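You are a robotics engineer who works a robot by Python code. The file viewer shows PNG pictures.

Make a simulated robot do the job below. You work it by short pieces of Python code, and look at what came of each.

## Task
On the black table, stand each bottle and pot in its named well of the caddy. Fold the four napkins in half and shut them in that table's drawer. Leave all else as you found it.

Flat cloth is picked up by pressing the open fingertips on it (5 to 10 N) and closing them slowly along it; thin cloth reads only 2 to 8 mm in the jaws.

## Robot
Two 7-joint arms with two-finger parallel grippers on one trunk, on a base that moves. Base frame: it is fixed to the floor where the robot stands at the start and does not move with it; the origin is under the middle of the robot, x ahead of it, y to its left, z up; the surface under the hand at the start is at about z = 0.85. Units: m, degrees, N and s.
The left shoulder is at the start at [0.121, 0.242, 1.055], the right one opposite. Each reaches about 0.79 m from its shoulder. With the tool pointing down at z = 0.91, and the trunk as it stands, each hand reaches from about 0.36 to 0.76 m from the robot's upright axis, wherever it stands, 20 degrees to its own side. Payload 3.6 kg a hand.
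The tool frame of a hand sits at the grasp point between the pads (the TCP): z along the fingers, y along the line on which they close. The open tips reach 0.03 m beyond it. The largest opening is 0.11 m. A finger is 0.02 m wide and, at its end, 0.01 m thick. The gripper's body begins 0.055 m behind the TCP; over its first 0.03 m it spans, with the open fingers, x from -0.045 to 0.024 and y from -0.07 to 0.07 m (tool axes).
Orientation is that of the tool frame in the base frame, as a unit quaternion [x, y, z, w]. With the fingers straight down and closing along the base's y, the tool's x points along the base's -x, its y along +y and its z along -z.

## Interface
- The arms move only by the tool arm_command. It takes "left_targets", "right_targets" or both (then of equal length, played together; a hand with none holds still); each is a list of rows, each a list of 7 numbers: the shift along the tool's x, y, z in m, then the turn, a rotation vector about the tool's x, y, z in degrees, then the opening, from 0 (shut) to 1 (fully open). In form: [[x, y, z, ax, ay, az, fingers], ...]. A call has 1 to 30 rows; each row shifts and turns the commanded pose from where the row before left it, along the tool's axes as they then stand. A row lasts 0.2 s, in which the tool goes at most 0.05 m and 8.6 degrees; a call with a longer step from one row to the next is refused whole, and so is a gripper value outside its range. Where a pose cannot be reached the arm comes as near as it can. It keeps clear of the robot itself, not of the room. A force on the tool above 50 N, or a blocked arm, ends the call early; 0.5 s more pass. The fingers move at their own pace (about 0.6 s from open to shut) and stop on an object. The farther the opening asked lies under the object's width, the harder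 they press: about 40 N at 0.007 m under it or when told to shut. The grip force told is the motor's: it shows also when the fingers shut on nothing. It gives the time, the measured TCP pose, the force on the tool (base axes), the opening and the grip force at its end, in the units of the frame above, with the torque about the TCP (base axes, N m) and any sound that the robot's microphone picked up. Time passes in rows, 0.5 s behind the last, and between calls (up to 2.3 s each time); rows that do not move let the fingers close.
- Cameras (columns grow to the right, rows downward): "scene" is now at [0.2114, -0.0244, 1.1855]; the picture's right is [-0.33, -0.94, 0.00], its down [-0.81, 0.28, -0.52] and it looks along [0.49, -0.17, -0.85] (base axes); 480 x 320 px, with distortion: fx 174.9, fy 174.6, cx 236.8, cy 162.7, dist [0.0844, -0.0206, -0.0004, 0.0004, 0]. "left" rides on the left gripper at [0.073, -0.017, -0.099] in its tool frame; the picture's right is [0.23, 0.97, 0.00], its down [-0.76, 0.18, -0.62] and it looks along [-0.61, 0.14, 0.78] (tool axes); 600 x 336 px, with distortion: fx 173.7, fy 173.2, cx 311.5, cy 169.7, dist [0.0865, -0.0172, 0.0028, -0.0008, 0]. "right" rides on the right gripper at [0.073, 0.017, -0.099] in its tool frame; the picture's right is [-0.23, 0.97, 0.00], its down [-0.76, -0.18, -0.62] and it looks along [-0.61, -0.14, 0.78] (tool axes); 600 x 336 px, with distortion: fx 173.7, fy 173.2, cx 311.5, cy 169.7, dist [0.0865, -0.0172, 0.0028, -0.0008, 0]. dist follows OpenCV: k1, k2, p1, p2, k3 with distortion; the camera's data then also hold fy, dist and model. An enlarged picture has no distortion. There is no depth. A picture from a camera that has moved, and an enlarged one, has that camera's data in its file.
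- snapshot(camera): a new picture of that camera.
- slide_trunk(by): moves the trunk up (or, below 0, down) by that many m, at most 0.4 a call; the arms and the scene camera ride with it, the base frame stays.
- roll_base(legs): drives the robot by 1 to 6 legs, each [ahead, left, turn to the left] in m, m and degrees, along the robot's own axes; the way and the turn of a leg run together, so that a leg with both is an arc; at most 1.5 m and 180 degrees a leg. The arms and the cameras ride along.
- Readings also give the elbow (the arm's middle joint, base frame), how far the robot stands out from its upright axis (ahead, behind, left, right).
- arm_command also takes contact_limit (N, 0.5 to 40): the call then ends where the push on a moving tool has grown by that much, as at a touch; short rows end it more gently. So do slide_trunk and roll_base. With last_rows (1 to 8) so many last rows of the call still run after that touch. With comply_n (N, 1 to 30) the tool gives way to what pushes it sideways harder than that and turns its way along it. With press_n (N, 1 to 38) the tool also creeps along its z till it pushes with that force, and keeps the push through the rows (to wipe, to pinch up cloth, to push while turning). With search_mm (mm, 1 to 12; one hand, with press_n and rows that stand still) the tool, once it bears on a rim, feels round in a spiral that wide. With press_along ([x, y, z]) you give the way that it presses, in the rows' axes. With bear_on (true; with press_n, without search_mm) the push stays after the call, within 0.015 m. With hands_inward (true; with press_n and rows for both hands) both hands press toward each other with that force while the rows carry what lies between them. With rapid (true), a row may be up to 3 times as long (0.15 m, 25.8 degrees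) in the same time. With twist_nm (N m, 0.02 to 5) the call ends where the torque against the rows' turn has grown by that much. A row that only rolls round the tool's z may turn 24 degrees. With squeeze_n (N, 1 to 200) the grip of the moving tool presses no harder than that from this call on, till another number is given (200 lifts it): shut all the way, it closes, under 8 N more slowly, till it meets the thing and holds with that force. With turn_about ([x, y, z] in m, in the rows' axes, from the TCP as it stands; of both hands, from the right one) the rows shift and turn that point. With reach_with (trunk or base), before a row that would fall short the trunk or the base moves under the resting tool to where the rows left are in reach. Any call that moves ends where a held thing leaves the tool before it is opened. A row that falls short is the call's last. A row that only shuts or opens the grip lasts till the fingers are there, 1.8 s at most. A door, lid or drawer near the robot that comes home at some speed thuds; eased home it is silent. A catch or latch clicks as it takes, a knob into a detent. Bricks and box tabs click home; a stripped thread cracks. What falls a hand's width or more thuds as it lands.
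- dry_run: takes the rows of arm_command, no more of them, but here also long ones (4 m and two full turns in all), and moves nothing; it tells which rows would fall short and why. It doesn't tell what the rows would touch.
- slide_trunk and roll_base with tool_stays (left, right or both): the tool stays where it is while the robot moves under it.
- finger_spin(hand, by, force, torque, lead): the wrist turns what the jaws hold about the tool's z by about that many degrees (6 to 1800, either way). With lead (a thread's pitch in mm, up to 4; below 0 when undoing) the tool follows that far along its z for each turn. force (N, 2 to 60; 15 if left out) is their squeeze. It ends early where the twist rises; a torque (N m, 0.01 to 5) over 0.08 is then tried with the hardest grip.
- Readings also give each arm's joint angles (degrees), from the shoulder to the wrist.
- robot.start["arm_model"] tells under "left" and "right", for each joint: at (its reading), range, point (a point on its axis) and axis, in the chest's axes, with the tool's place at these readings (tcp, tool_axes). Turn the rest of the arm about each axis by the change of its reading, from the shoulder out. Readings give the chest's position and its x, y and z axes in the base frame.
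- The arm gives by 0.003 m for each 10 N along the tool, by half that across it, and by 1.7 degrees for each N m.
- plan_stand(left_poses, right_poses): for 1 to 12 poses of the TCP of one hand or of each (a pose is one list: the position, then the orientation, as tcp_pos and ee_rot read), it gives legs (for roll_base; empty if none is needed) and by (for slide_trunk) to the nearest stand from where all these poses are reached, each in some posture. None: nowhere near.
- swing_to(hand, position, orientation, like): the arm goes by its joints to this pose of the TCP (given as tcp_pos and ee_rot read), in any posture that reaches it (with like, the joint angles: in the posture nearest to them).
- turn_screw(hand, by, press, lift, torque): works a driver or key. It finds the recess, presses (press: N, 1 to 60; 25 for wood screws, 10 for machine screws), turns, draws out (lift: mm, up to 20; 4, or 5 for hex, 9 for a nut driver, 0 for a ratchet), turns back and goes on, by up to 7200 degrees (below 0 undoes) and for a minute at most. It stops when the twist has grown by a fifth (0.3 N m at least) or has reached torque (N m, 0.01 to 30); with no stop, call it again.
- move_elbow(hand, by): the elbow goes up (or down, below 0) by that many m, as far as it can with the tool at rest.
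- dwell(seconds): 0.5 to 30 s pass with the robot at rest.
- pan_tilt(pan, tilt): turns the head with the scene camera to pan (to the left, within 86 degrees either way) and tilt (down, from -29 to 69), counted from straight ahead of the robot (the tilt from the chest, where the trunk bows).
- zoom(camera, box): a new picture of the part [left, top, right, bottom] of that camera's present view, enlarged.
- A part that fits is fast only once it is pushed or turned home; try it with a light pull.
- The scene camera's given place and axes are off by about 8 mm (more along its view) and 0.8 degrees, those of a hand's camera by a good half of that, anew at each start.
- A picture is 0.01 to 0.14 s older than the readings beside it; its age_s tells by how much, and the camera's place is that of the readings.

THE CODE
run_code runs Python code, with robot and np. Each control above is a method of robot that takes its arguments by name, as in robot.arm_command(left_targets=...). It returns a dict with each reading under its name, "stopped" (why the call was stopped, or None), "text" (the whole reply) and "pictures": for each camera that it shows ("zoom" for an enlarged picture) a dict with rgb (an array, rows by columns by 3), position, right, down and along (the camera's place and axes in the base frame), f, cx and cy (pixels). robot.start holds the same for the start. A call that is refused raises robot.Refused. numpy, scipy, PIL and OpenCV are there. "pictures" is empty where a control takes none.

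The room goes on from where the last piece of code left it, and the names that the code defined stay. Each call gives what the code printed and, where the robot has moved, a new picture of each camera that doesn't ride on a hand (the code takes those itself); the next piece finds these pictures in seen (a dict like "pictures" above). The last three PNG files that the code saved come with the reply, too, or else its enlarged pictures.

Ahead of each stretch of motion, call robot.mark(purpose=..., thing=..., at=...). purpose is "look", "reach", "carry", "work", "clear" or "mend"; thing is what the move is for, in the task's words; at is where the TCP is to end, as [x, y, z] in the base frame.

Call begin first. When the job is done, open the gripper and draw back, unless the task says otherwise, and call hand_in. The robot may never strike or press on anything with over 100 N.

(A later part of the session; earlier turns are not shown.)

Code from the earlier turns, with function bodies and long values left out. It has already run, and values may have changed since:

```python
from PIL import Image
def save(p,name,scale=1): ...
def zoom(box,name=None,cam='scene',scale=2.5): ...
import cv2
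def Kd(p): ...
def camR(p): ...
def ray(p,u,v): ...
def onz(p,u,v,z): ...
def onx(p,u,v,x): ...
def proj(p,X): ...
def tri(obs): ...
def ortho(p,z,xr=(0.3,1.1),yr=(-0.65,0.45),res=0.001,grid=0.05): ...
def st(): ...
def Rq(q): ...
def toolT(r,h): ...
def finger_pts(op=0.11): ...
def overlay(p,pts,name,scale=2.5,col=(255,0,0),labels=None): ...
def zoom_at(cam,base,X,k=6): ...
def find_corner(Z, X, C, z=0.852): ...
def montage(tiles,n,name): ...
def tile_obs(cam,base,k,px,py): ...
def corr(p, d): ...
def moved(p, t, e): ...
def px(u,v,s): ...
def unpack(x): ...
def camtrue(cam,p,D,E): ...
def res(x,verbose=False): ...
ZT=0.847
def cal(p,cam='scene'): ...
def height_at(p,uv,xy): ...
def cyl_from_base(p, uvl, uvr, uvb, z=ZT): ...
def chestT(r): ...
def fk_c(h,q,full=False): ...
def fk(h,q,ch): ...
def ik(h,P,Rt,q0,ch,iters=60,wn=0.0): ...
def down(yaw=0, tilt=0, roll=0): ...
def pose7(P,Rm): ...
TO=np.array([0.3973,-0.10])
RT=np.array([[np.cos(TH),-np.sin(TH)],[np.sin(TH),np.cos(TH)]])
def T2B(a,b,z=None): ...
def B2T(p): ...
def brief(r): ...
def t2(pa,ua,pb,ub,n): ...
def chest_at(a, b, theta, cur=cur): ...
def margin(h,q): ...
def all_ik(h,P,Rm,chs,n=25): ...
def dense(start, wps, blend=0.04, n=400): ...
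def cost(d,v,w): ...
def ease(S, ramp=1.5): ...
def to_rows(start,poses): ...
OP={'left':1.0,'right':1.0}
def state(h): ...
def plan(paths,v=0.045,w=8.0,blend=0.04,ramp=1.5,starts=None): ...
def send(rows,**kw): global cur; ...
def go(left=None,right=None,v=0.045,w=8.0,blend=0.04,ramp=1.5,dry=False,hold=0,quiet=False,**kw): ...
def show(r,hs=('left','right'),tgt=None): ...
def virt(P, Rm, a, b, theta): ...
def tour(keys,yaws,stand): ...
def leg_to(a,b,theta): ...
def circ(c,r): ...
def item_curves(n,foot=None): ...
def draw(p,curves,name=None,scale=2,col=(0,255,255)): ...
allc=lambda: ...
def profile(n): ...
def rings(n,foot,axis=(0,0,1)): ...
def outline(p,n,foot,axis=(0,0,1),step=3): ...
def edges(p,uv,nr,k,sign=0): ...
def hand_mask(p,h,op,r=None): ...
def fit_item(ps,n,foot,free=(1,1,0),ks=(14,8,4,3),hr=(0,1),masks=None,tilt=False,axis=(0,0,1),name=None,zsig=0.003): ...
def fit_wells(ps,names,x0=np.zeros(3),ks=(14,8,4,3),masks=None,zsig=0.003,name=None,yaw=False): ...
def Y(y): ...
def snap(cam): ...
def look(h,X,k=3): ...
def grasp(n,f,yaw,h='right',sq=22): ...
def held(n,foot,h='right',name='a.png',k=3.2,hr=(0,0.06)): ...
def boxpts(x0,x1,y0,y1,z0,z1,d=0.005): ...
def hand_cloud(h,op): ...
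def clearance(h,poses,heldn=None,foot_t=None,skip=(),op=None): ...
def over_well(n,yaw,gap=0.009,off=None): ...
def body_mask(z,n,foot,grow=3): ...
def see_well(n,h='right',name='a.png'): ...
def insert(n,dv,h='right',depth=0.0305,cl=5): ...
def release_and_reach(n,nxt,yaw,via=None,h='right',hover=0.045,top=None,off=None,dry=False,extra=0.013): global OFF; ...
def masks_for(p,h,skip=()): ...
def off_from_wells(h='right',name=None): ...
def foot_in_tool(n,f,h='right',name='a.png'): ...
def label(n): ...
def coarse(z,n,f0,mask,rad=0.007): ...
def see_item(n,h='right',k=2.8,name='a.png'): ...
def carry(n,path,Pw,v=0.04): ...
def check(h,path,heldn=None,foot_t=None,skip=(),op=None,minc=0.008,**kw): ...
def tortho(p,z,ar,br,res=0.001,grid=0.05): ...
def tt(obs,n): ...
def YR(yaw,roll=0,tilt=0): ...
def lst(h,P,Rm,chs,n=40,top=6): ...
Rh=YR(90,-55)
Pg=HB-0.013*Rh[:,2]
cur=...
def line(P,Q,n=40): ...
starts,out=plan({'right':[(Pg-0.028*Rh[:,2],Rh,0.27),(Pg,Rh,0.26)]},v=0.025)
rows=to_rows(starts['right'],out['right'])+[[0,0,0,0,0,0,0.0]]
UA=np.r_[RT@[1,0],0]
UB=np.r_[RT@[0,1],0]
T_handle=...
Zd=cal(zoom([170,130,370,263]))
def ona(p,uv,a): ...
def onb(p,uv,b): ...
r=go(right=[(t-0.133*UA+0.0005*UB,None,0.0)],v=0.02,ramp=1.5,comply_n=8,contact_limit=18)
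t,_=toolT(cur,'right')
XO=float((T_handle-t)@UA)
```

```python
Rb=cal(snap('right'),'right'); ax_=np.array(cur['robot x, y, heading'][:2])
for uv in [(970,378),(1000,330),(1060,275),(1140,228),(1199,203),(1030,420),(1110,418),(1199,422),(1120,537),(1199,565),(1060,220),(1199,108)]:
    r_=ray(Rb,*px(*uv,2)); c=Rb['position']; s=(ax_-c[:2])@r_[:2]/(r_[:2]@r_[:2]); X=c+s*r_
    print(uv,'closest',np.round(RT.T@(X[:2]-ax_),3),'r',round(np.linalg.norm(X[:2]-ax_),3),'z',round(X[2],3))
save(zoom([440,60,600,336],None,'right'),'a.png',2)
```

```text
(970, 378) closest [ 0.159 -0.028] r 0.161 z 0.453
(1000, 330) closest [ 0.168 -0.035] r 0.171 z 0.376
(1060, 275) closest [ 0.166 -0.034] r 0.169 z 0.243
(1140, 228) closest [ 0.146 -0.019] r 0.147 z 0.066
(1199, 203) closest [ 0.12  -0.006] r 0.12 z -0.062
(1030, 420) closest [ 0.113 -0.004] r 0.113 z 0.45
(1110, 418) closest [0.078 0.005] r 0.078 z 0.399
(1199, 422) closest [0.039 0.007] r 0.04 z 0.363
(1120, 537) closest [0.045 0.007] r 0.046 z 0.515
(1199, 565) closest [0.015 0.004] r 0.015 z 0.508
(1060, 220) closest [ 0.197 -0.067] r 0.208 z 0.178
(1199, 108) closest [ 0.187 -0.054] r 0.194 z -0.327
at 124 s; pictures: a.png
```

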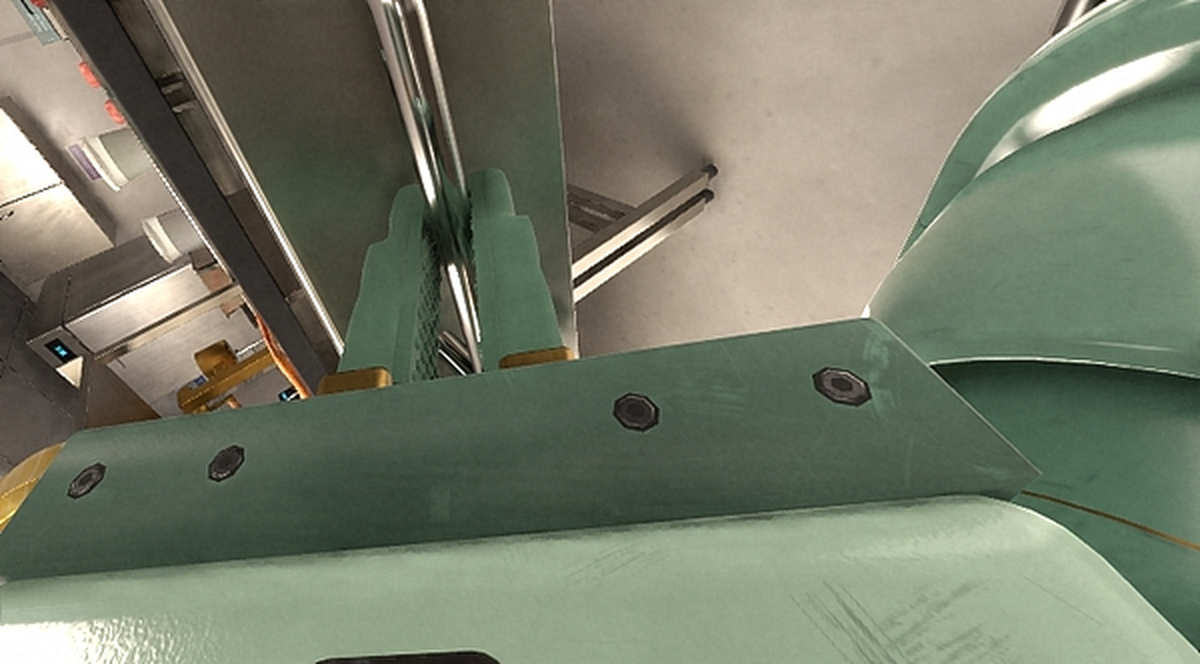

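```python
t,Rm=toolT(cur,'right'); tl,Rl=toolT(cur,'left')
PO=0.05/0.11
pathR=[(t-0.04*Rm[:,2],Rm,0.27,0.02),(T2B(-0.30,0.01,0.90),YR(90,-30),0.35,0.06),(T2B(-0.16,0.10,1.0),YR(90,-5),PO,0.08),(T2B(-0.05,0.21,1.09),YR(90),PO)]
pathL=[(T2B(-0.03,0.42,1.09),YR(-90),PO)]
OP['right']=0.27
r=go(left=pathL,right=pathR,dry=True)
print(cur['left_joint angles'],cur['right_joint angles'])
```

```text
14 rows: right hand would fall short: row 3, 4, 5, 6, 7, 8, 9, 10, 11, 12, 13, 14 (row 3: joint 4 at its end (1 is at the shoulder); short by 0.025 m and 5.0 degrees; another posture of the arm reaches the last pose; with reach_with the robot looks for a place from which the rows are in reach)
[123.0, 20.4, -105.6, 86.5, 145.4, -103.1, 94.2] [-1.1, 67.3, -88.7, 130.9, -38.1, -93.3, 51.5]
at 124 s; pictures: scene
```

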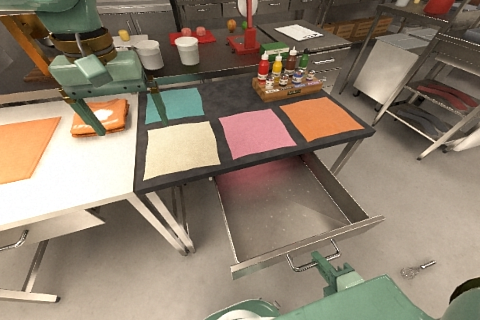

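```python
ch=chestT(cur)
Pup=T2B(-0.35,0.006,0.868)
pathR=[(t-0.032*Rm[:,2],Rm,0.27,0.02),(Pup,YR(90,-55),0.3,0.02),(T2B(-0.18,0.03,0.90),YR(90,-40),0.4,0.08),(T2B(-0.05,0.21,1.09),YR(90),PO)]
r=go(left=pathL,right=pathR,dry=True)
def follow(h,poses,q0,chs,verbose=True):
    q=np.array(q0,float)
    for p,R_,o in poses:
        q,e,er=ik(h,p,R_,q,chs)
        if verbose: print(np.round(B2T(p),3),round(p[2],3),np.round(q),round(e,4),round(er,1))
    return q
starts,out=plan({'right':pathR}); q=follow('right',out['right'],cur['right_joint angles'],ch)
def drawer_clear(h,poses,op=None):
    best=(9,None)
    boxes={'front':(0.01-XO,0.025-XO,-0.218,0.237,0.697,0.814),'left':(0.025-XO,0.1,0.214,0.22,0.70,0.792),'right':(0.025-XO,0.1,-0.20,-0.194,0.70,0.792),'top':(0,0.61,-0.437,1.2,0.817,0.847),'handle':(-0.034-XO,0.01-XO,-0.07,0.085,0.765,0.777)}
    res={}
    for i,(p,R_,o) in enumerate(poses):
        c=hand_cloud(h,op or o*0.11)@R_.T+p; c=np.c_[(c[:,:2]-TO)@RT,c[:,2]]
        for k,bx in boxes.items():
            lo=np.array(bx[0::2]); hi=np.array(bx[1::2]); d=np.linalg.norm(np.maximum(np.maximum(lo-c,c-hi),0),axis=1).min()
            if d<res.get(k,(9,))[0]: res[k]=(round(float(d),4),i)
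    return res
print(drawer_clear('right',out['right']))
```

```text
14 rows: right hand would fall short: row 3, 4, 5, 6, 7, 8, 9, 10, 11, 12, 13, 14 (row 3: joint 4 at its end (1 is at the shoulder); short by 0.023 m and 0.0 degrees; another posture of the arm reaches the last pose; with reach_with the robot looks for a place from which the rows are in reach)
[-0.352  0.006] 0.79 [ -3.  68. -89. 132. -39. -95.  52.] 0.0 0.0
[-0.36   0.006] 0.826 [ -5.  72. -90. 139. -40. -99.  51.] 0.0 0.0
[-0.344  0.007] 0.866 [   2.   73.  -98.  139.  -44. -103.   56.] 0.0239 6.3
[-0.302  0.013] 0.877 [  17.   72. -104.  139.  -36.  -99.   53.] 0.0417 10.3
[-0.259  0.019] 0.885 [  33.   72. -107.  139.  -24.  -92.   49.] 0.0554 11.6
[-0.218  0.028] 0.896 [  55.   69. -111.  139.   -0.  -85.   40.] 0.0696 7.7
[-0.182  0.045] 0.915 [  95.   57. -123.  139.   52.  -86.   35.] 0.0575 6.9
[-0.154  0.068] 0.94 [ 111.   49. -126.  139.   72.  -84.   35.] 0.0306 5.9
[-0.133  0.095] 0.968 [ 119.   45. -124.  139.   83.  -83.   35.] 0.0085 1.9
[-0.114  0.122] 0.997 [ 123.   40. -120.  134.   97.  -81.   29.] 0.0001 0.0
[-0.094  0.149] 1.025 [ 126.   34. -116.  124.  113.  -81.   20.] 0.0 0.0
[-0.074  0.176] 1.054 [ 127.   28. -114.  112.  128.  -85.   12.] 0.0 0.0
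[-0.056  0.201] 1.08 [ 127.   22. -112.  100.  140.  -91.    7.] 0.0001 0.0
[-0.05  0.21] 1.09 [ 127.   20. -111.   95.  145.  -93.    5.] 0.0 0.0
{'front': (0.0217, 0), 'left': (0.1721, 7), 'right': (0.1721, 4), 'top': (0.1389, 7), 'handle': (0.004, 0)}
at 124 s; pictures: scene
```

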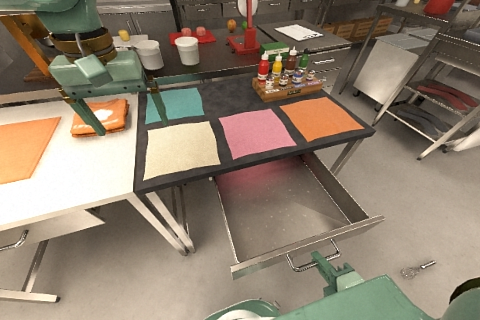

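```python
def sim(h,path,chs=None,q0=None,verbose=True,**kw):
    starts,out=plan({h:path},**kw); q=follow(h,out[h],q0 if q0 is not None else cur[h+'_joint angles'],chs or chestT(cur),verbose); print(drawer_clear(h,out[h])); return q
pathR=[(t-0.03*Rm[:,2],Rm,0.27,0.015),(T2B(-0.35,-0.06,0.872),YR(90,-50,25),0.3,0.03),(T2B(-0.2,-0.02,0.90),YR(90,-20,30),0.4,0.08),(T2B(-0.05,0.21,1.09),YR(90),PO)]
q=sim('right',pathR)
r=go(left=pathL,right=pathR,dry=True)
```

```text
[-0.352  0.006] 0.79 [ -3.  68. -89. 132. -39. -95.  52.] 0.0 0.0
[-0.362 -0.006] 0.812 [ -4.  74. -91. 136. -44. -92.  58.] 0.0 0.0
[-0.358 -0.026] 0.834 [ -3.  84. -92. 139. -50. -84.  67.] 0.0 0.0
[-0.353 -0.045] 0.856 [ -2.  94. -92. 141. -59. -75.  80.] 0.0001 0.0
[-0.337 -0.054] 0.872 [  2. 102. -91. 141. -67. -64.  90.] 0.0037 1.0
[-0.301 -0.047] 0.881 [ 15. 106. -88. 141. -69. -40.  90.] 0.0122 3.2
[-0.263 -0.037] 0.888 [ 25. 106. -80. 141. -47. -15.  67.] 0.0123 3.1
[-0.229 -0.023] 0.899 [ -8. 111. -38. 141. -13. -11.  48.] 0.0057 1.4
[-0.199 -0.003] 0.914 [-24. 123. -16. 141.  -0. -10.  51.] 0.0001 0.0
[-0.172  0.024] 0.936 [-28. 137.  -5. 140.   9. -10.  57.] 0.0 0.0
[-0.152  0.053] 0.96 [-28. 144.   5. 139.  61. -11.  18.] 0.0 0.0
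[-0.133  0.083] 0.985 [-30. 144.  19. 135. 100. -26.  -6.] 0.0 0.0
[-0.113  0.113] 1.01 [-35. 145.  34. 128. 116. -43.  -6.] 0.0 0.0
[-0.094  0.143] 1.034 [-44. 145.  52. 120. 125. -63.  -0.] 0.0 0.0
[-0.074  0.173] 1.059 [-59. 145.  73. 112. 130. -87.  10.] 0.0066 1.7
[-0.056  0.2  ] 1.082 [-59. 145.  77. 109. 133. -90.   8.] 0.0301 8.0
[-0.05  0.21] 1.09 [-59. 145.  77. 108. 134. -89.   6.] 0.0386 10.5
{'front': (0.0215, 0), 'left': (0.1949, 10), 'right': (0.1125, 6), 'top': (0.1445, 10), 'handle': (0.004, 0)}
17 rows: right hand would fall short: row 6, 7, 8, 9, 10, 11, 12, 13, 14, 15, 16, 17 (row 6: joint 4 at its end (1 is at the shoulder); short by 0.021 m and 4.0 degrees; another posture of the arm reaches the last pose; with reach_with the robot looks for a place from which the rows are in reach)
at 124 s; pictures: scene
```

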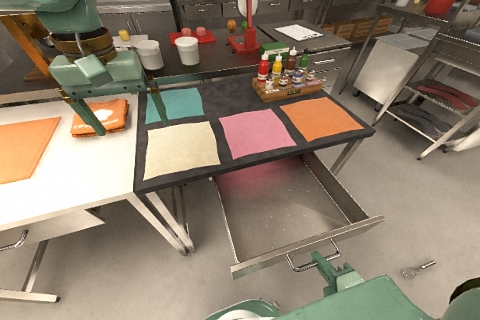

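```python
pathR=[(t-0.03*Rm[:,2],Rm,0.27,0.015),(T2B(-0.335,-0.005,0.885),YR(90,-78),0.3,0.03),(T2B(-0.18,-0.02,0.885),YR(90,-72),0.35,0.06),(T2B(-0.08,0.04,0.915),YR(90,-42),0.4,0.06),(T2B(-0.02,0.21,1.08),YR(90),PO)]
q=sim('right',pathR)
r=go(left=pathL,right=pathR,dry=True)
qa=np.array([-5,72,-90,137,-40,-99,51.]); qa,e,er=ik('right',T2B(-0.36,0.006,0.83),YR(90,-62),qa,ch); print(qa,e)
qb,e,er=ik('right',T2B(-0.02,0.21,1.08),YR(90),[110,25,-90,90,130,-110,5],ch); print(qb,e)
ps=[]
for s in np.linspace(0,1,13):
    p,R_,pts,_=fk('right',qa+(qb-qa)*s,ch); ps.append((p,R_,0.27)); print(np.round(B2T(p),3),round(p[2],3),np.round(R_[:,2],2))
print(drawer_clear('right',ps))
```

```text
[-0.352  0.006] 0.79 [ -3.  68. -89. 132. -39. -95.  52.] 0.0 0.0
[-0.359  0.004] 0.816 [  -6.   69.  -90.  134.  -44. -100.   55.] 0.0 0.0
[-0.349  0.   ] 0.846 [  -6.   71.  -90.  135.  -50. -105.   58.] 0.0 0.0
[-0.336 -0.004] 0.872 [  -7.   72.  -89.  136.  -55. -109.   61.] 0.0 0.0
[-0.303 -0.008] 0.885 [  -2.   75.  -87.  139.  -52. -105.   58.] 0.0 0.0
[-0.26  -0.012] 0.885 [  4.  76. -83. 140. -45. -97.  54.] 0.0 0.0
[-0.216 -0.015] 0.886 [ 10.  77. -79. 140. -38. -89.  49.] 0.0 0.0
[-0.176 -0.01 ] 0.89 [ 17.  75. -75. 140. -27. -83.  41.] 0.0 0.0
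[-0.149 -0.   ] 0.895 [ 28.  74. -75. 140. -10. -80.  32.] 0.0074 1.1
[-0.123  0.014] 0.902 [ 41.  70. -77. 140.  12. -82.  23.] 0.0087 0.5
[-0.101  0.031] 0.913 [ 48.  66. -73. 140.  35. -89.  17.] 0.0 0.0
[-0.081  0.052] 0.929 [ 56.  59. -70. 137.  56. -98.  15.] 0.0 0.0
[-0.065  0.082] 0.955 [  65.   51.  -68.  132.   77. -110.   18.] 0.0 0.0
[-0.055  0.112] 0.985 [  74.   43.  -69.  125.   95. -120.   23.] 0.0 0.0
[-0.044  0.142] 1.014 [  83.   36.  -70.  116.  110. -125.   27.] 0.0 0.0
[-0.033  0.172] 1.043 [  90.   29.  -72.  105.  123. -128.   28.] 0.0001 0.0
[-0.024  0.2  ] 1.07 [  96.   22.  -75.   93.  134. -131.   27.] 0.0001 0.0
[-0.02  0.21] 1.08 [  99.   19.  -75.   88.  138. -132.   27.] 0.0 0.0
{'front': (0.0215, 0), 'left': (0.1719, 12), 'right': (0.109, 6), 'top': (0.0854, 11), 'handle': (0.004, 0)}
18 rows: every row is in reach
[  -6.6963   69.855   -90.5516  135.6885  -46.5239 -102.5383   55.5774] 5.009429536199053e-06
[ 111.5415   20.3108  -93.6995   87.6908  138.774  -111.6211   13.3889] 1.575987793949452e-05
[-0.36   0.006] 0.83 [ 0.87 -0.12 -0.47]
[-0.324 -0.004] 0.791 [ 0.82 -0.22 -0.53]
[-0.283 -0.01 ] 0.761 [ 0.75 -0.31 -0.58]
[-0.239 -0.011] 0.741 [ 0.67 -0.37 -0.64]
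[-0.193 -0.006] 0.733 [ 0.59 -0.42 -0.69]
[-0.148  0.004] 0.737 [ 0.5  -0.43 -0.75]
[-0.106  0.02 ] 0.754 [ 0.42 -0.43 -0.8 ]
[-0.068  0.042] 0.783 [ 0.33 -0.4  -0.86]
[-0.037  0.068] 0.825 [ 0.26 -0.34 -0.9 ]
[-0.015  0.1  ] 0.877 [ 0.18 -0.27 -0.94]
[-0.004  0.134] 0.938 [ 0.12 -0.19 -0.97]
[-0.005  0.172] 1.007 [ 0.06 -0.1  -0.99]
[-0.02  0.21] 1.08 [ 0. -0. -1.]
{'front': (0.0, 1), 'left': (0.0937, 8), 'right': (0.1126, 3), 'top': (0.0032, 9), 'handle': (0.0, 1)}
at 124 s; pictures: scene
```

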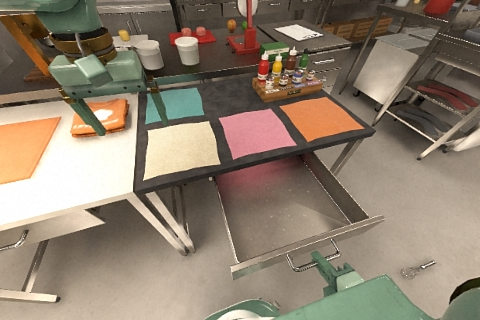

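```python
pathR=[(t-0.03*Rm[:,2],Rm,0.27,0.015),(T2B(-0.335,-0.012,0.885),YR(90,-78),0.3,0.03),(T2B(-0.18,-0.035,0.885),YR(90,-72),0.35,0.06),(T2B(-0.075,0.035,0.915),YR(90,-42),0.4,0.06),(T2B(-0.02,0.21,1.10),YR(90),PO)]
pathL=[(T2B(-0.02,0.41,1.10),YR(-90),PO)]
d=go(left=pathL,right=pathR,dry=True)
if 'every row is in reach' in d['text']:
    robot.mark(purpose='clear', thing='drawer handle', at=list(map(float,T2B(-0.335,-0.012,0.885))))
    send({'right':[[0,0,0,0,0,0,0.27]]})
    robot.mark(purpose='reach', thing='cream napkin', at=list(map(float,T2B(0.153,0.22,0.878))))
    r=go(left=pathL,right=pathR)
    if not r['stopped']:
        cur=robot.slide_trunk(by=-0.14); show(cur); print(cur['chest axes'],cur['stands out'])
        save(snap('right'),'r.png',2); save(snap('left'),'l.png',2); save(snap('scene'),'s.png',2.5)
```

```text
18 rows: every row is in reach
t 129.8 stopped None chest [-0.0322, 0.2416, 1.1907]
  left [0.4324 0.3098 1.1004] tab [-0.0208  0.4108] err mm [-0.7  0.9  0.4] deg [0.09 0.08 0.26] F [-0.2, 0.3, -0.2] T [-0.04, -0.03, 0.0] op 0.0508 0.0 q [ 108.   30.  -85.   93.  142. -123.   17.]
  right [0.4063 0.1153 1.0963] tab [-0.0203  0.2145] err mm [ 0.3  4.5 -3.7] deg [0.03 0.48 0.51] F [0.4, -0.1, -0.5] T [0.0, 0.06, 0.01] op 0.0491 0.2 q [ 100.   18.  -75.   86.  142. -135.   28.]
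  >> left joints allow a turn about the tool's z of: [220.0, -200.0]
  >> right joints allow a turn about the tool's z of: [190.0, -220.0]
t 132.2 stopped None chest [0.0214, 0.2342, 1.0498]
  left [0.4316 0.3094 0.9617] tab [-0.0216  0.4103]  F [0.2, -0.1, -0.3] T [0.01, 0.04, 0.0] op 0.0508 0.0 q [ 126.   34.  -94.  106.  144. -113.   18.]
  right [0.4054 0.1148 0.9579] tab [-0.0211  0.2139]  F [-0.3, -0.1, -0.5] T [0.01, -0.02, 0.02] op 0.0491 0.1 q [ 124.   23.  -92.  100.  143. -112.   23.]
[[0.9461, -0.1314, -0.2959], [0.1376, 0.9905, 0.0], [0.2931, -0.0407, 0.9552]] [0.56, 0.31, 0.46, 0.4]
at 132 s; pictures: scene, r.png, l.png, s.png
```

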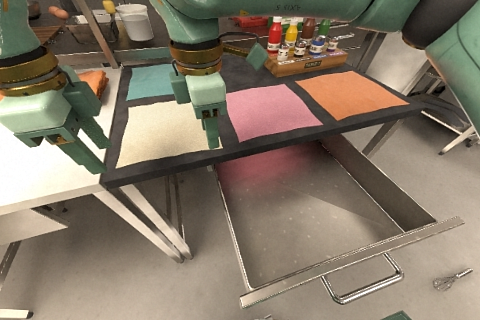

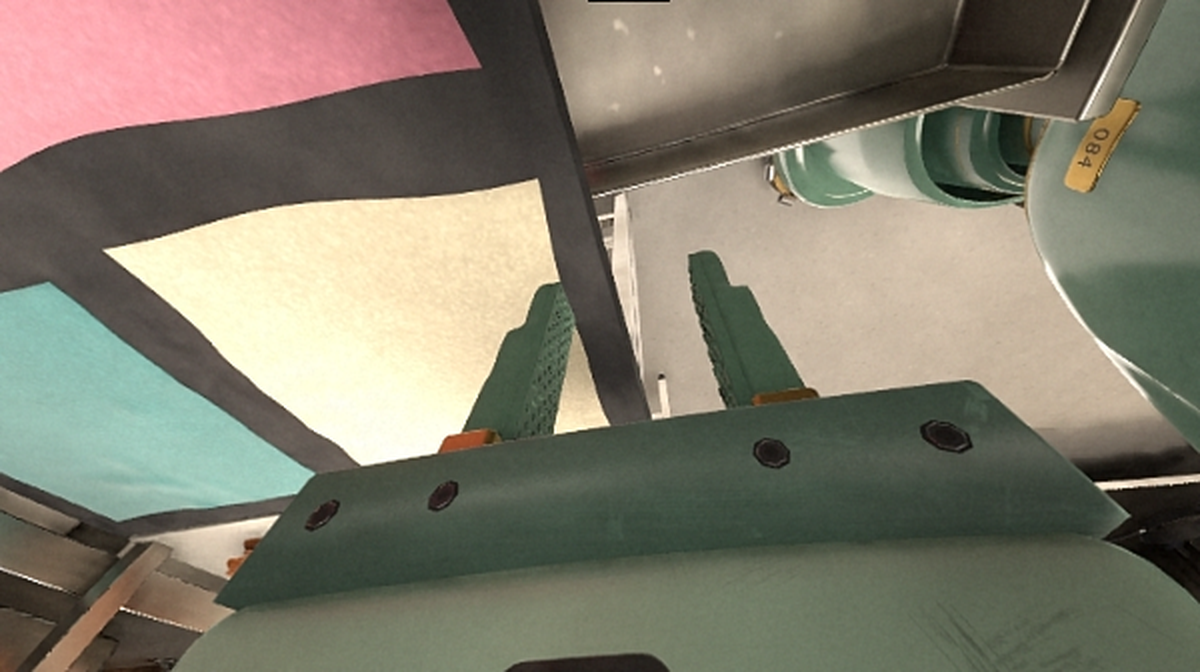

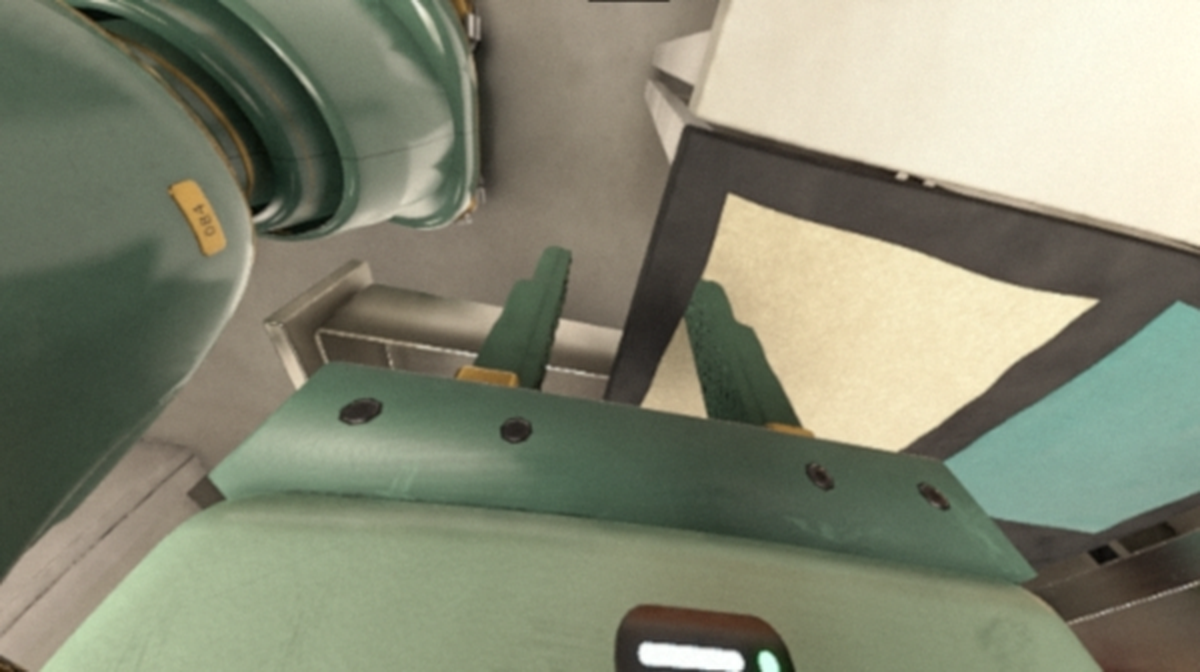

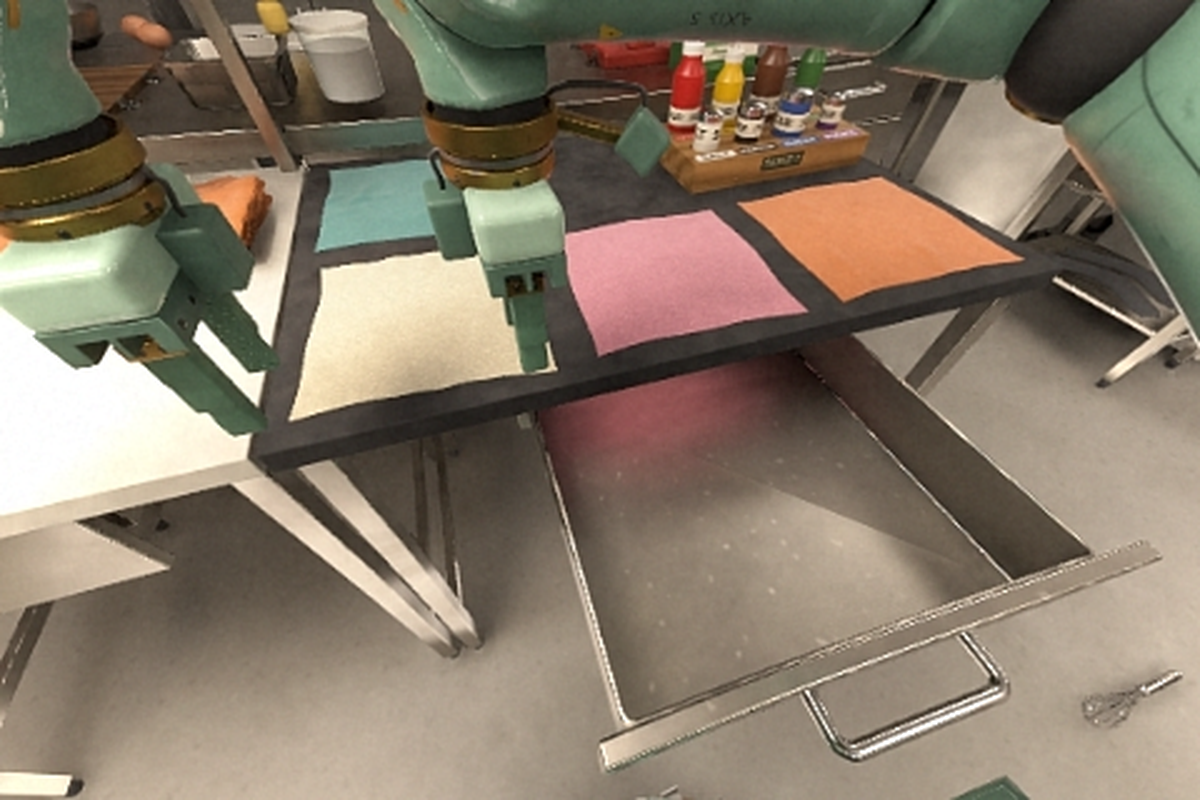

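```python
Rb=cal(snap('right'),'right'); Lb=cal(snap('left'),'left'); ax_=np.array(cur['robot x, y, heading'][:2])
def rel(X): return np.r_[RT.T@(X[:2]-ax_),X[2]]
for ur,ul in [((1101,146),(197,217)),((1128,102),(216,250)),((1076,187),(181,184))]:
    X,e=tri([(Rb,*px(*ur,2)),(Lb,*px(*ul,2))]); print('label',rel(X),e)
X,e=tri([(Rb,*px(1083,120,2)),(Lb,*px(283,321,2))]); print('drawer corner',B2T(X),X[2],e)
# carve the body's hull from the two silhouettes
polyR=np.array([(1048,118),(1033,160),(1027,205),(1035,245),(1052,280),(1080,318),(1125,362),(1165,410),(1199,450),(1199,0),(1100,0),(930,110),(905,125),(905,165),(930,195),(975,207),(1027,200)],float)
def sil(p,pts,name):
    for uv in pts:
        r_=ray(p,*px(*uv,2)); c=p['position']; out=[]
        for b in (0.1,0.05,0.0,-0.05,-0.1):
            s=(b-(c[:2]-ax_)@UB[:2])/(r_@UB); X=c+s*r_; out.append(np.round(rel(X)[[0,2]],3) if s>0 else None)
        print(name,uv,out)
sil(Lb,[(252,235),(245,280),(225,325),(190,378),(100,465),(0,575),(358,180),(345,222)],'L')
sil(Rb,[(1033,160),(1027,205),(1035,245),(1080,318),(1125,362),(1199,450),(905,150)],'R')
for uv in [(300,238),(270,235),(345,222),(358,180)]:
    r_=ray(Lb,*px(*uv,2)); c=Lb['position']; s=(ax_-c[:2])@r_[:2]/(r_[:2]@r_[:2]); print('L col',uv,rel(c+s*r_))
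for uv in [(1000,205),(960,207),(925,190),(905,150)]:
    r_=ray(Rb,*px(*uv,2)); c=Rb['position']; s=(ax_-c[:2])@r_[:2]/(r_[:2]@r_[:2]); print('R col',uv,rel(c+s*r_))
for uv in [(1033,160),(1027,205),(1035,245),(1080,318),(1125,362),(1199,450)]:
    r_=ray(Rb,*px(*uv,2)); c=Rb['position']; s=(ax_-c[:2])@r_[:2]/(r_[:2]@r_[:2]); print('R torso',uv,rel(c+s*r_))
for uv in [(252,235),(245,280),(225,325),(190,378),(100,465),(0,575)]:
    r_=ray(Lb,*px(*uv,2)); c=Lb['position']; s=(ax_-c[:2])@r_[:2]/(r_[:2]@r_[:2]); print('L torso',uv,rel(c+s*r_))
```

```text
label [ 0.1566 -0.0008  0.7409] [0.00022718032522298486, 0.00022718032522298334]
label [ 0.1594 -0.0298  0.7438] [0.00134318026348849, 0.001343180263488402]
label [0.1596 0.0279 0.7424] [3.438134470101832e-05, 3.438134470098566e-05]
drawer corner [-0.2829  0.2348] 0.8036032524250037 [0.0014205018447683124, 0.0014205018447683117]
L (252, 235) [array([0.346, 0.906]), array([0.275, 0.829]), array([0.204, 0.752]), array([0.133, 0.675]), array([0.062, 0.598])]
L (245, 280) [array([0.365, 0.937]), array([0.304, 0.875]), array([0.243, 0.814]), array([0.182, 0.753]), array([0.121, 0.692])]
L (225, 325) [array([0.377, 0.961]), array([0.322, 0.912]), array([0.267, 0.863]), array([0.213, 0.814]), array([0.158, 0.765])]
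L (190, 378) [array([0.386, 0.983]), array([0.336, 0.945]), array([0.285, 0.908]), array([0.235, 0.87 ]), array([0.184, 0.832])]
L (100, 465) [array([0.391, 1.009]), array([0.343, 0.984]), array([0.295, 0.96 ]), array([0.247, 0.935]), array([0.199, 0.91 ])]
L (0, 575) [array([0.396, 1.03 ]), array([0.35 , 1.017]), array([0.304, 1.003]), array([0.259, 0.989]), array([0.213, 0.975])]
L (358, 180) [array([0.34 , 0.821]), array([0.266, 0.701]), array([0.193, 0.581]), array([0.119, 0.462]), array([0.046, 0.342])]
L (345, 222) [array([0.364, 0.877]), array([0.302, 0.785]), array([0.24 , 0.693]), array([0.178, 0.602]), array([0.117, 0.51 ])]
R (1033, 160) [array([-0.021,  0.51 ]), array([0.088, 0.623]), array([0.196, 0.737]), array([0.304, 0.851]), array([0.412, 0.965])]
R (1027, 205) [array([0.074, 0.626]), array([0.162, 0.715]), array([0.251, 0.805]), array([0.339, 0.894]), array([0.427, 0.984])]
R (1035, 245) [array([0.129, 0.707]), array([0.206, 0.78 ]), array([0.283, 0.852]), array([0.359, 0.924]), array([0.436, 0.996])]
R (1080, 318) [array([0.185, 0.815]), array([0.25 , 0.865]), array([0.315, 0.915]), array([0.38 , 0.964]), array([0.445, 1.014])]
R (1125, 362) [array([0.2  , 0.862]), array([0.262, 0.902]), array([0.324, 0.942]), array([0.385, 0.981]), array([0.447, 1.021])]
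R (1199, 450) [array([0.227, 0.927]), array([0.283, 0.953]), array([0.339, 0.979]), array([0.395, 1.005]), array([0.451, 1.031])]
R (905, 150) [array([0.039, 0.35 ]), array([0.135, 0.497]), array([0.23 , 0.645]), array([0.326, 0.792]), array([0.421, 0.94 ])]
L col (300, 238) [ 0.0878 -0.1123  0.5622]
L col (270, 235) [ 0.0737 -0.1012  0.5879]
L col (345, 222) [ 0.0951 -0.1174  0.4782]
L col (358, 180) [ 0.0609 -0.0896  0.3667]
R col (1000, 205) [0.0671 0.1137 0.5879]
R col (960, 207) [0.0797 0.1253 0.5489]
R col (925, 190) [0.0774 0.1233 0.4756]
R col (905, 150) [0.0496 0.0947 0.3654]
R torso (1033, 160) [0.0345 0.0745 0.5676]
R torso (1027, 205) [0.061  0.1075 0.6127]
R torso (1035, 245) [0.0845 0.1294 0.6649]
R torso (1080, 318) [0.1174 0.1522 0.7636]
R torso (1125, 362) [0.1284 0.1583 0.8159]
R torso (1199, 450) [0.15   0.1683 0.8912]
L torso (252, 235) [ 0.0677 -0.096   0.6047]
L torso (245, 280) [ 0.0975 -0.1191  0.6683]
L torso (225, 325) [ 0.1213 -0.1331  0.7329]
L torso (190, 378) [ 0.1413 -0.1425  0.8   ]
L torso (100, 465) [ 0.1534 -0.1473  0.8871]
L torso (0, 575) [ 0.1662 -0.1515  0.9608]
at 132 s; pictures: none, as the robot has not moved
```

```python
NAP={'cream':[(0.0214,0.1866),(0.0298,0.437),(0.281,0.424),(0.2737,0.1748)],'pink':[(0.0241,-0.1111),(0.0286,0.1386),(0.2808,0.1301),(0.2751,-0.1165)],
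'orange':[(0.0265,-0.4083),(0.0268,-0.16),(0.2801,-0.1632),(0.279,-0.4103)],'teal':[(0.3235,0.185),(0.327,0.435),(0.578,0.426),(0.573,0.178)]}
def midline(C,half=0.086):
    C=np.array(C); mr=(C[0]+C[3])/2; ml=(C[1]+C[2])/2; c=C.mean(0); u=(ml-mr)/np.linalg.norm(ml-mr)
    return c-half*u,c+half*u,-np.degrees(np.arctan2(u[0],u[1]))
pr,pl,yw=midline(NAP['cream']); print(pr,pl,yw)
ZP=ZT+0.031
pathR=[(T2B(0.10,pr[1],0.94),None,PO,0.05),(T2B(*pr,ZP+0.03),YR(90+yw),PO)]; pathL=[(T2B(0.10,pl[1],0.94),None,PO,0.05),(T2B(*pl,ZP+0.03),YR(-90+yw),PO)]
d=go(left=pathL+[(T2B(*pl,ZP-0.003),None,None),(T2B(*pl,ZP+0.14),None,None)],right=pathR+[(T2B(*pr,ZP-0.003),None,None),(T2B(*pr,ZP+0.14),None,None)],dry=True)
ch=chestT(cur)
for h,p,R_ in(('left',pl,YR(-90+yw)),('right',pr,YR(90+yw))):
    for z in (ZP,ZP+0.14): print(h,ik(h,T2B(*p,z),R_,cur[h+'_joint angles'],ch))
```

```text
[0.1488 0.2196] [0.1542 0.3916] -1.7999355525373921
9 rows: every row is in reach
left (array([ 109.1694,   10.774 ,  -88.8883,   49.8937,  127.5735, -112.9195,
        -15.51  ]), np.float64(3.8072450273058426e-05), np.float64(0.003767213182081621))
left (array([ 123.8925,    3.452 ,  -90.8181,   33.5242,  146.8567, -130.9638,
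        -12.9737]), np.float64(1.1803573883717263e-05), np.float64(0.0026117498363492694))
right (array([ 108.9396,    2.7348,  -88.1151,   44.0283,  127.027 , -113.2577,
         -9.7805]), np.float64(4.647793034020501e-05), np.float64(0.005092269375773109))
right (array([ 123.7134,   -7.2457,  -89.4985,   21.7103,  146.0603, -132.0181,
         -9.9538]), np.float64(0.00016865658855635227), np.float64(0.027100794906761313))
at 132 s; pictures: scene
```

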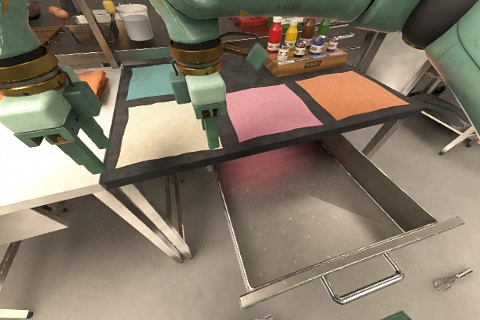

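```python
r=go(left=pathL,right=pathR)
def handmap(h,C,z=ZT+0.002,m=0.04,res=0.0006):
    b=cal(snap(h),h); C=np.array(C); ar=(C[:,0].min()-m,C[:,0].max()+m); br=(C[:,1].min()-m,C[:,1].max()+m)
    im=tortho(b,z,ar,br,res,0.05)
    def pt(p): return (int((br[1]-p[1])/res),int((ar[1]-p[0])/res))
    for c in C: cv2.circle(im,pt(c),4,(255,0,0),1)
    for k in('left','right'): cv2.drawMarker(im,pt(B2T(cur[k+'_tcp_pos'])),(0,0,255),cv2.MARKER_CROSS,14,1)
    return im,b
il,Lb=handmap('left',NAP['cream']); ir,Rb=handmap('right',NAP['cream'])
Image.fromarray(np.hstack([il,ir])).save('a.png'); save(np.vstack([Lb['rgb'],Rb['rgb']]),'b.png',1.8)
```

```text
t 133.9 stopped None chest [0.0224, 0.234, 1.0497]
  left [0.6042 0.2663 0.9068] tab [0.1553 0.391 ] err mm [ 1.  -0.7 -1.2] deg [ 0.32 -0.03 -0.06] F [0.0, -0.1, -0.5] T [0.0, -0.01, 0.0] op 0.0508 0.0 q [ 112.   10.  -89.   49.  132. -116.  -14.]
  right [0.575  0.0976 0.9058] tab [0.1492 0.2199] err mm [ 0.5  0.2 -2.2] deg [ 0.11  0.4  -0.06] F [-0.1, 0.1, -0.4] T [0.0, -0.01, 0.02] op 0.0491 0.1 q [ 112.    2.  -89.   42.  132. -117.   -9.]
  >> left joints allow a turn about the tool's z of: [170.0, -200.0]
  >> right joints allow a turn about the tool's z of: [190.0, -170.0]
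at 134 s; pictures: scene, a.png, b.png
```

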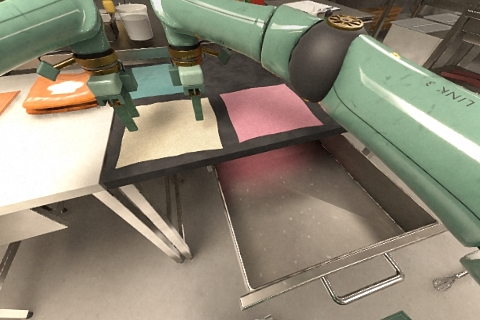

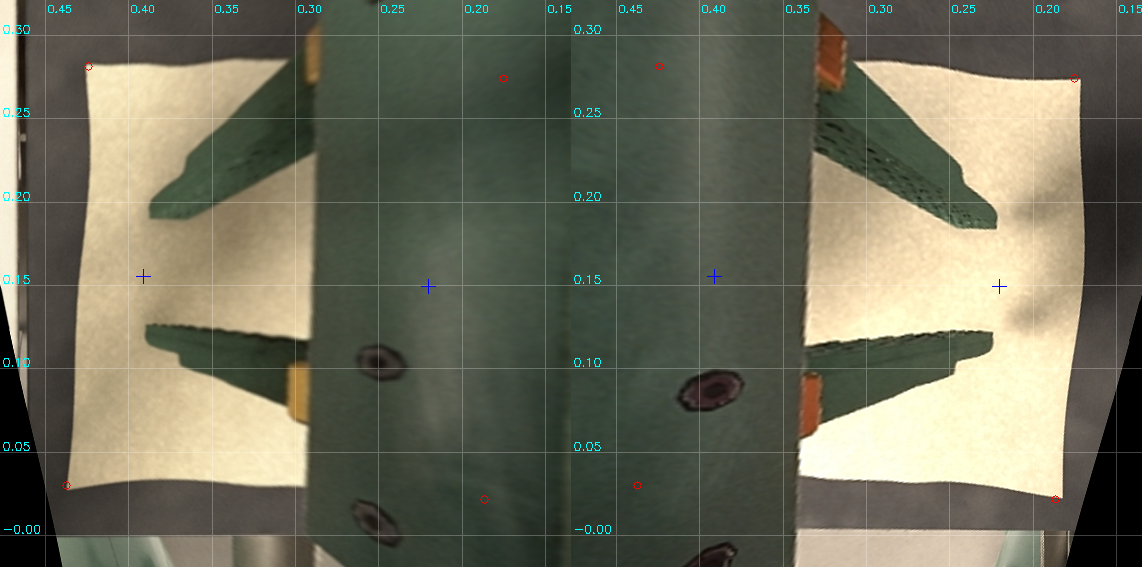

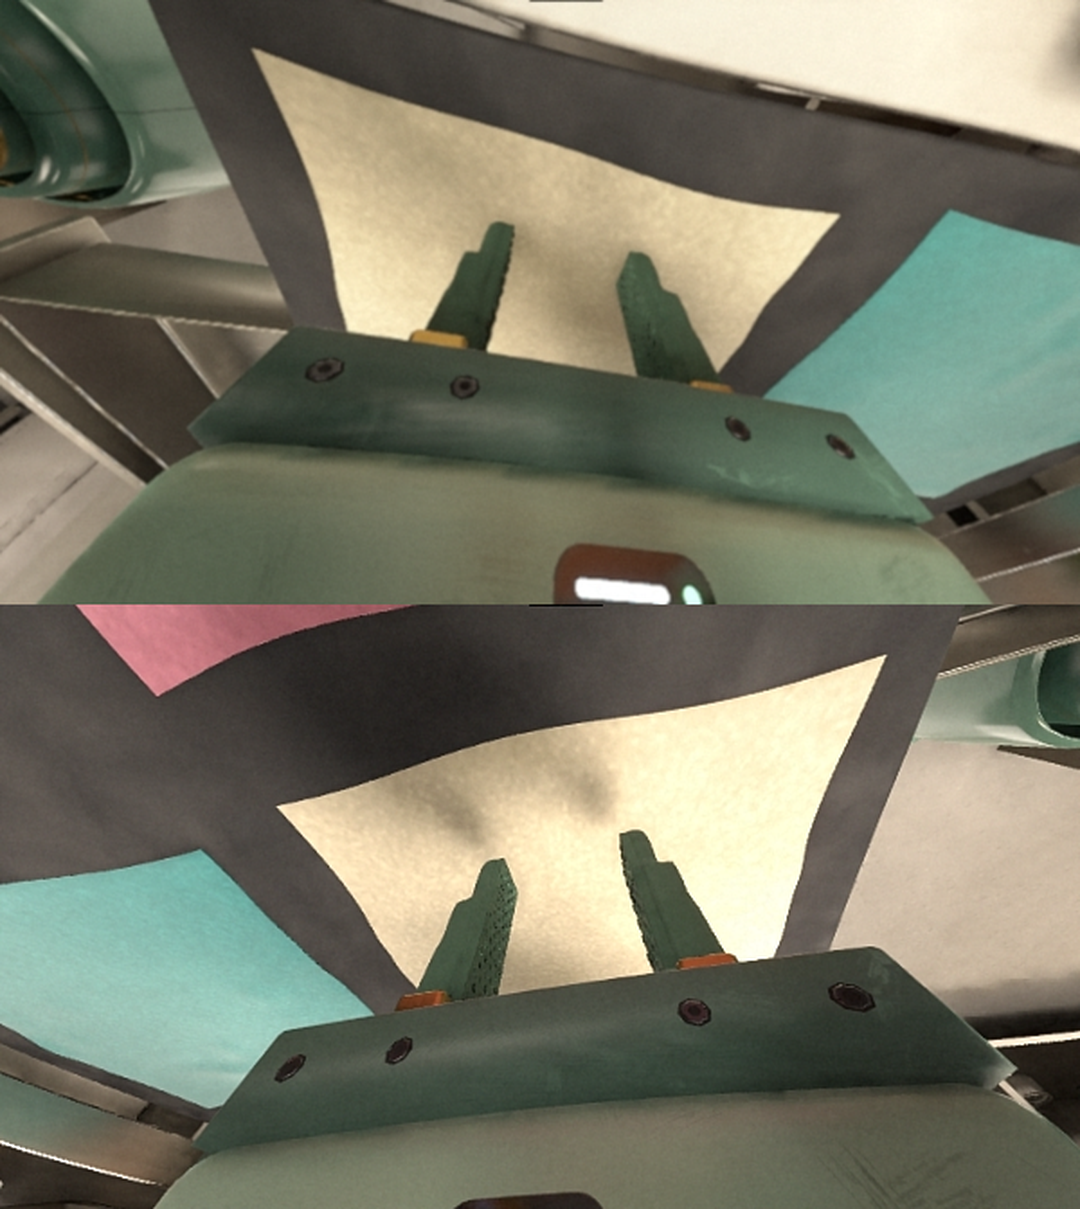

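```python
def pinch(pr,pl,yw,op=0.05,F=7,z=ZT+0.0345):
    r=go(left=[(T2B(*pl,z),YR(-90+yw),op/0.11)],right=[(T2B(*pr,z),YR(90+yw),op/0.11)],v=0.015,quiet=True)
    ops=[op]*4+list(np.linspace(op,0.014,7)[1:])+[0,0]
    rows=[[0,0,0,0,0,0,float(o/0.11)] for o in ops]
    r=send({'left':rows,'right':rows},press_n=F); show(r); return r
def pics(name='b.png',X=None,k=2):
    Lb=snap('left'); Rb=snap('right'); save(np.vstack([Lb['rgb'],Rb['rgb']]),name,1.8)
    if X is not None: save(zoom_at('scene',cal(snap('scene')),X,k),'a.png',2.5)
robot.mark(purpose='work', thing='cream napkin', at=list(map(float,T2B(*pr,ZP))))
pl=pl+[0.001,0]
r=pinch(pr,pl,yw)
pics(X=T2B(0.153,0.305,0.87),k=3.2)
```

```text
t 144.1 stopped None chest [0.0206, 0.2342, 1.05]
  left [0.6026 0.2668 0.8819] tab [0.1536 0.3913]  F [-3.5, -0.6, 6.4] T [0.05, 0.06, 0.01] op 0.0017 39.7 q [ 110.   11.  -89.   50.  128. -113.  -15.]
  right [0.5744 0.0983 0.8792] tab [0.1485 0.2205]  F [-1.8, 0.6, 8.2] T [-0.04, 0.05, 0.0] op 0.0048 4.4 q [ 109.    3.  -88.   44.  127. -113.  -10.]
  >> left joints allow a turn about the tool's z of: [160.0, -210.0]
  >> right joints allow a turn about the tool's z of: [200.0, -170.0]
at 144 s; pictures: scene, b.png, a.png
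```

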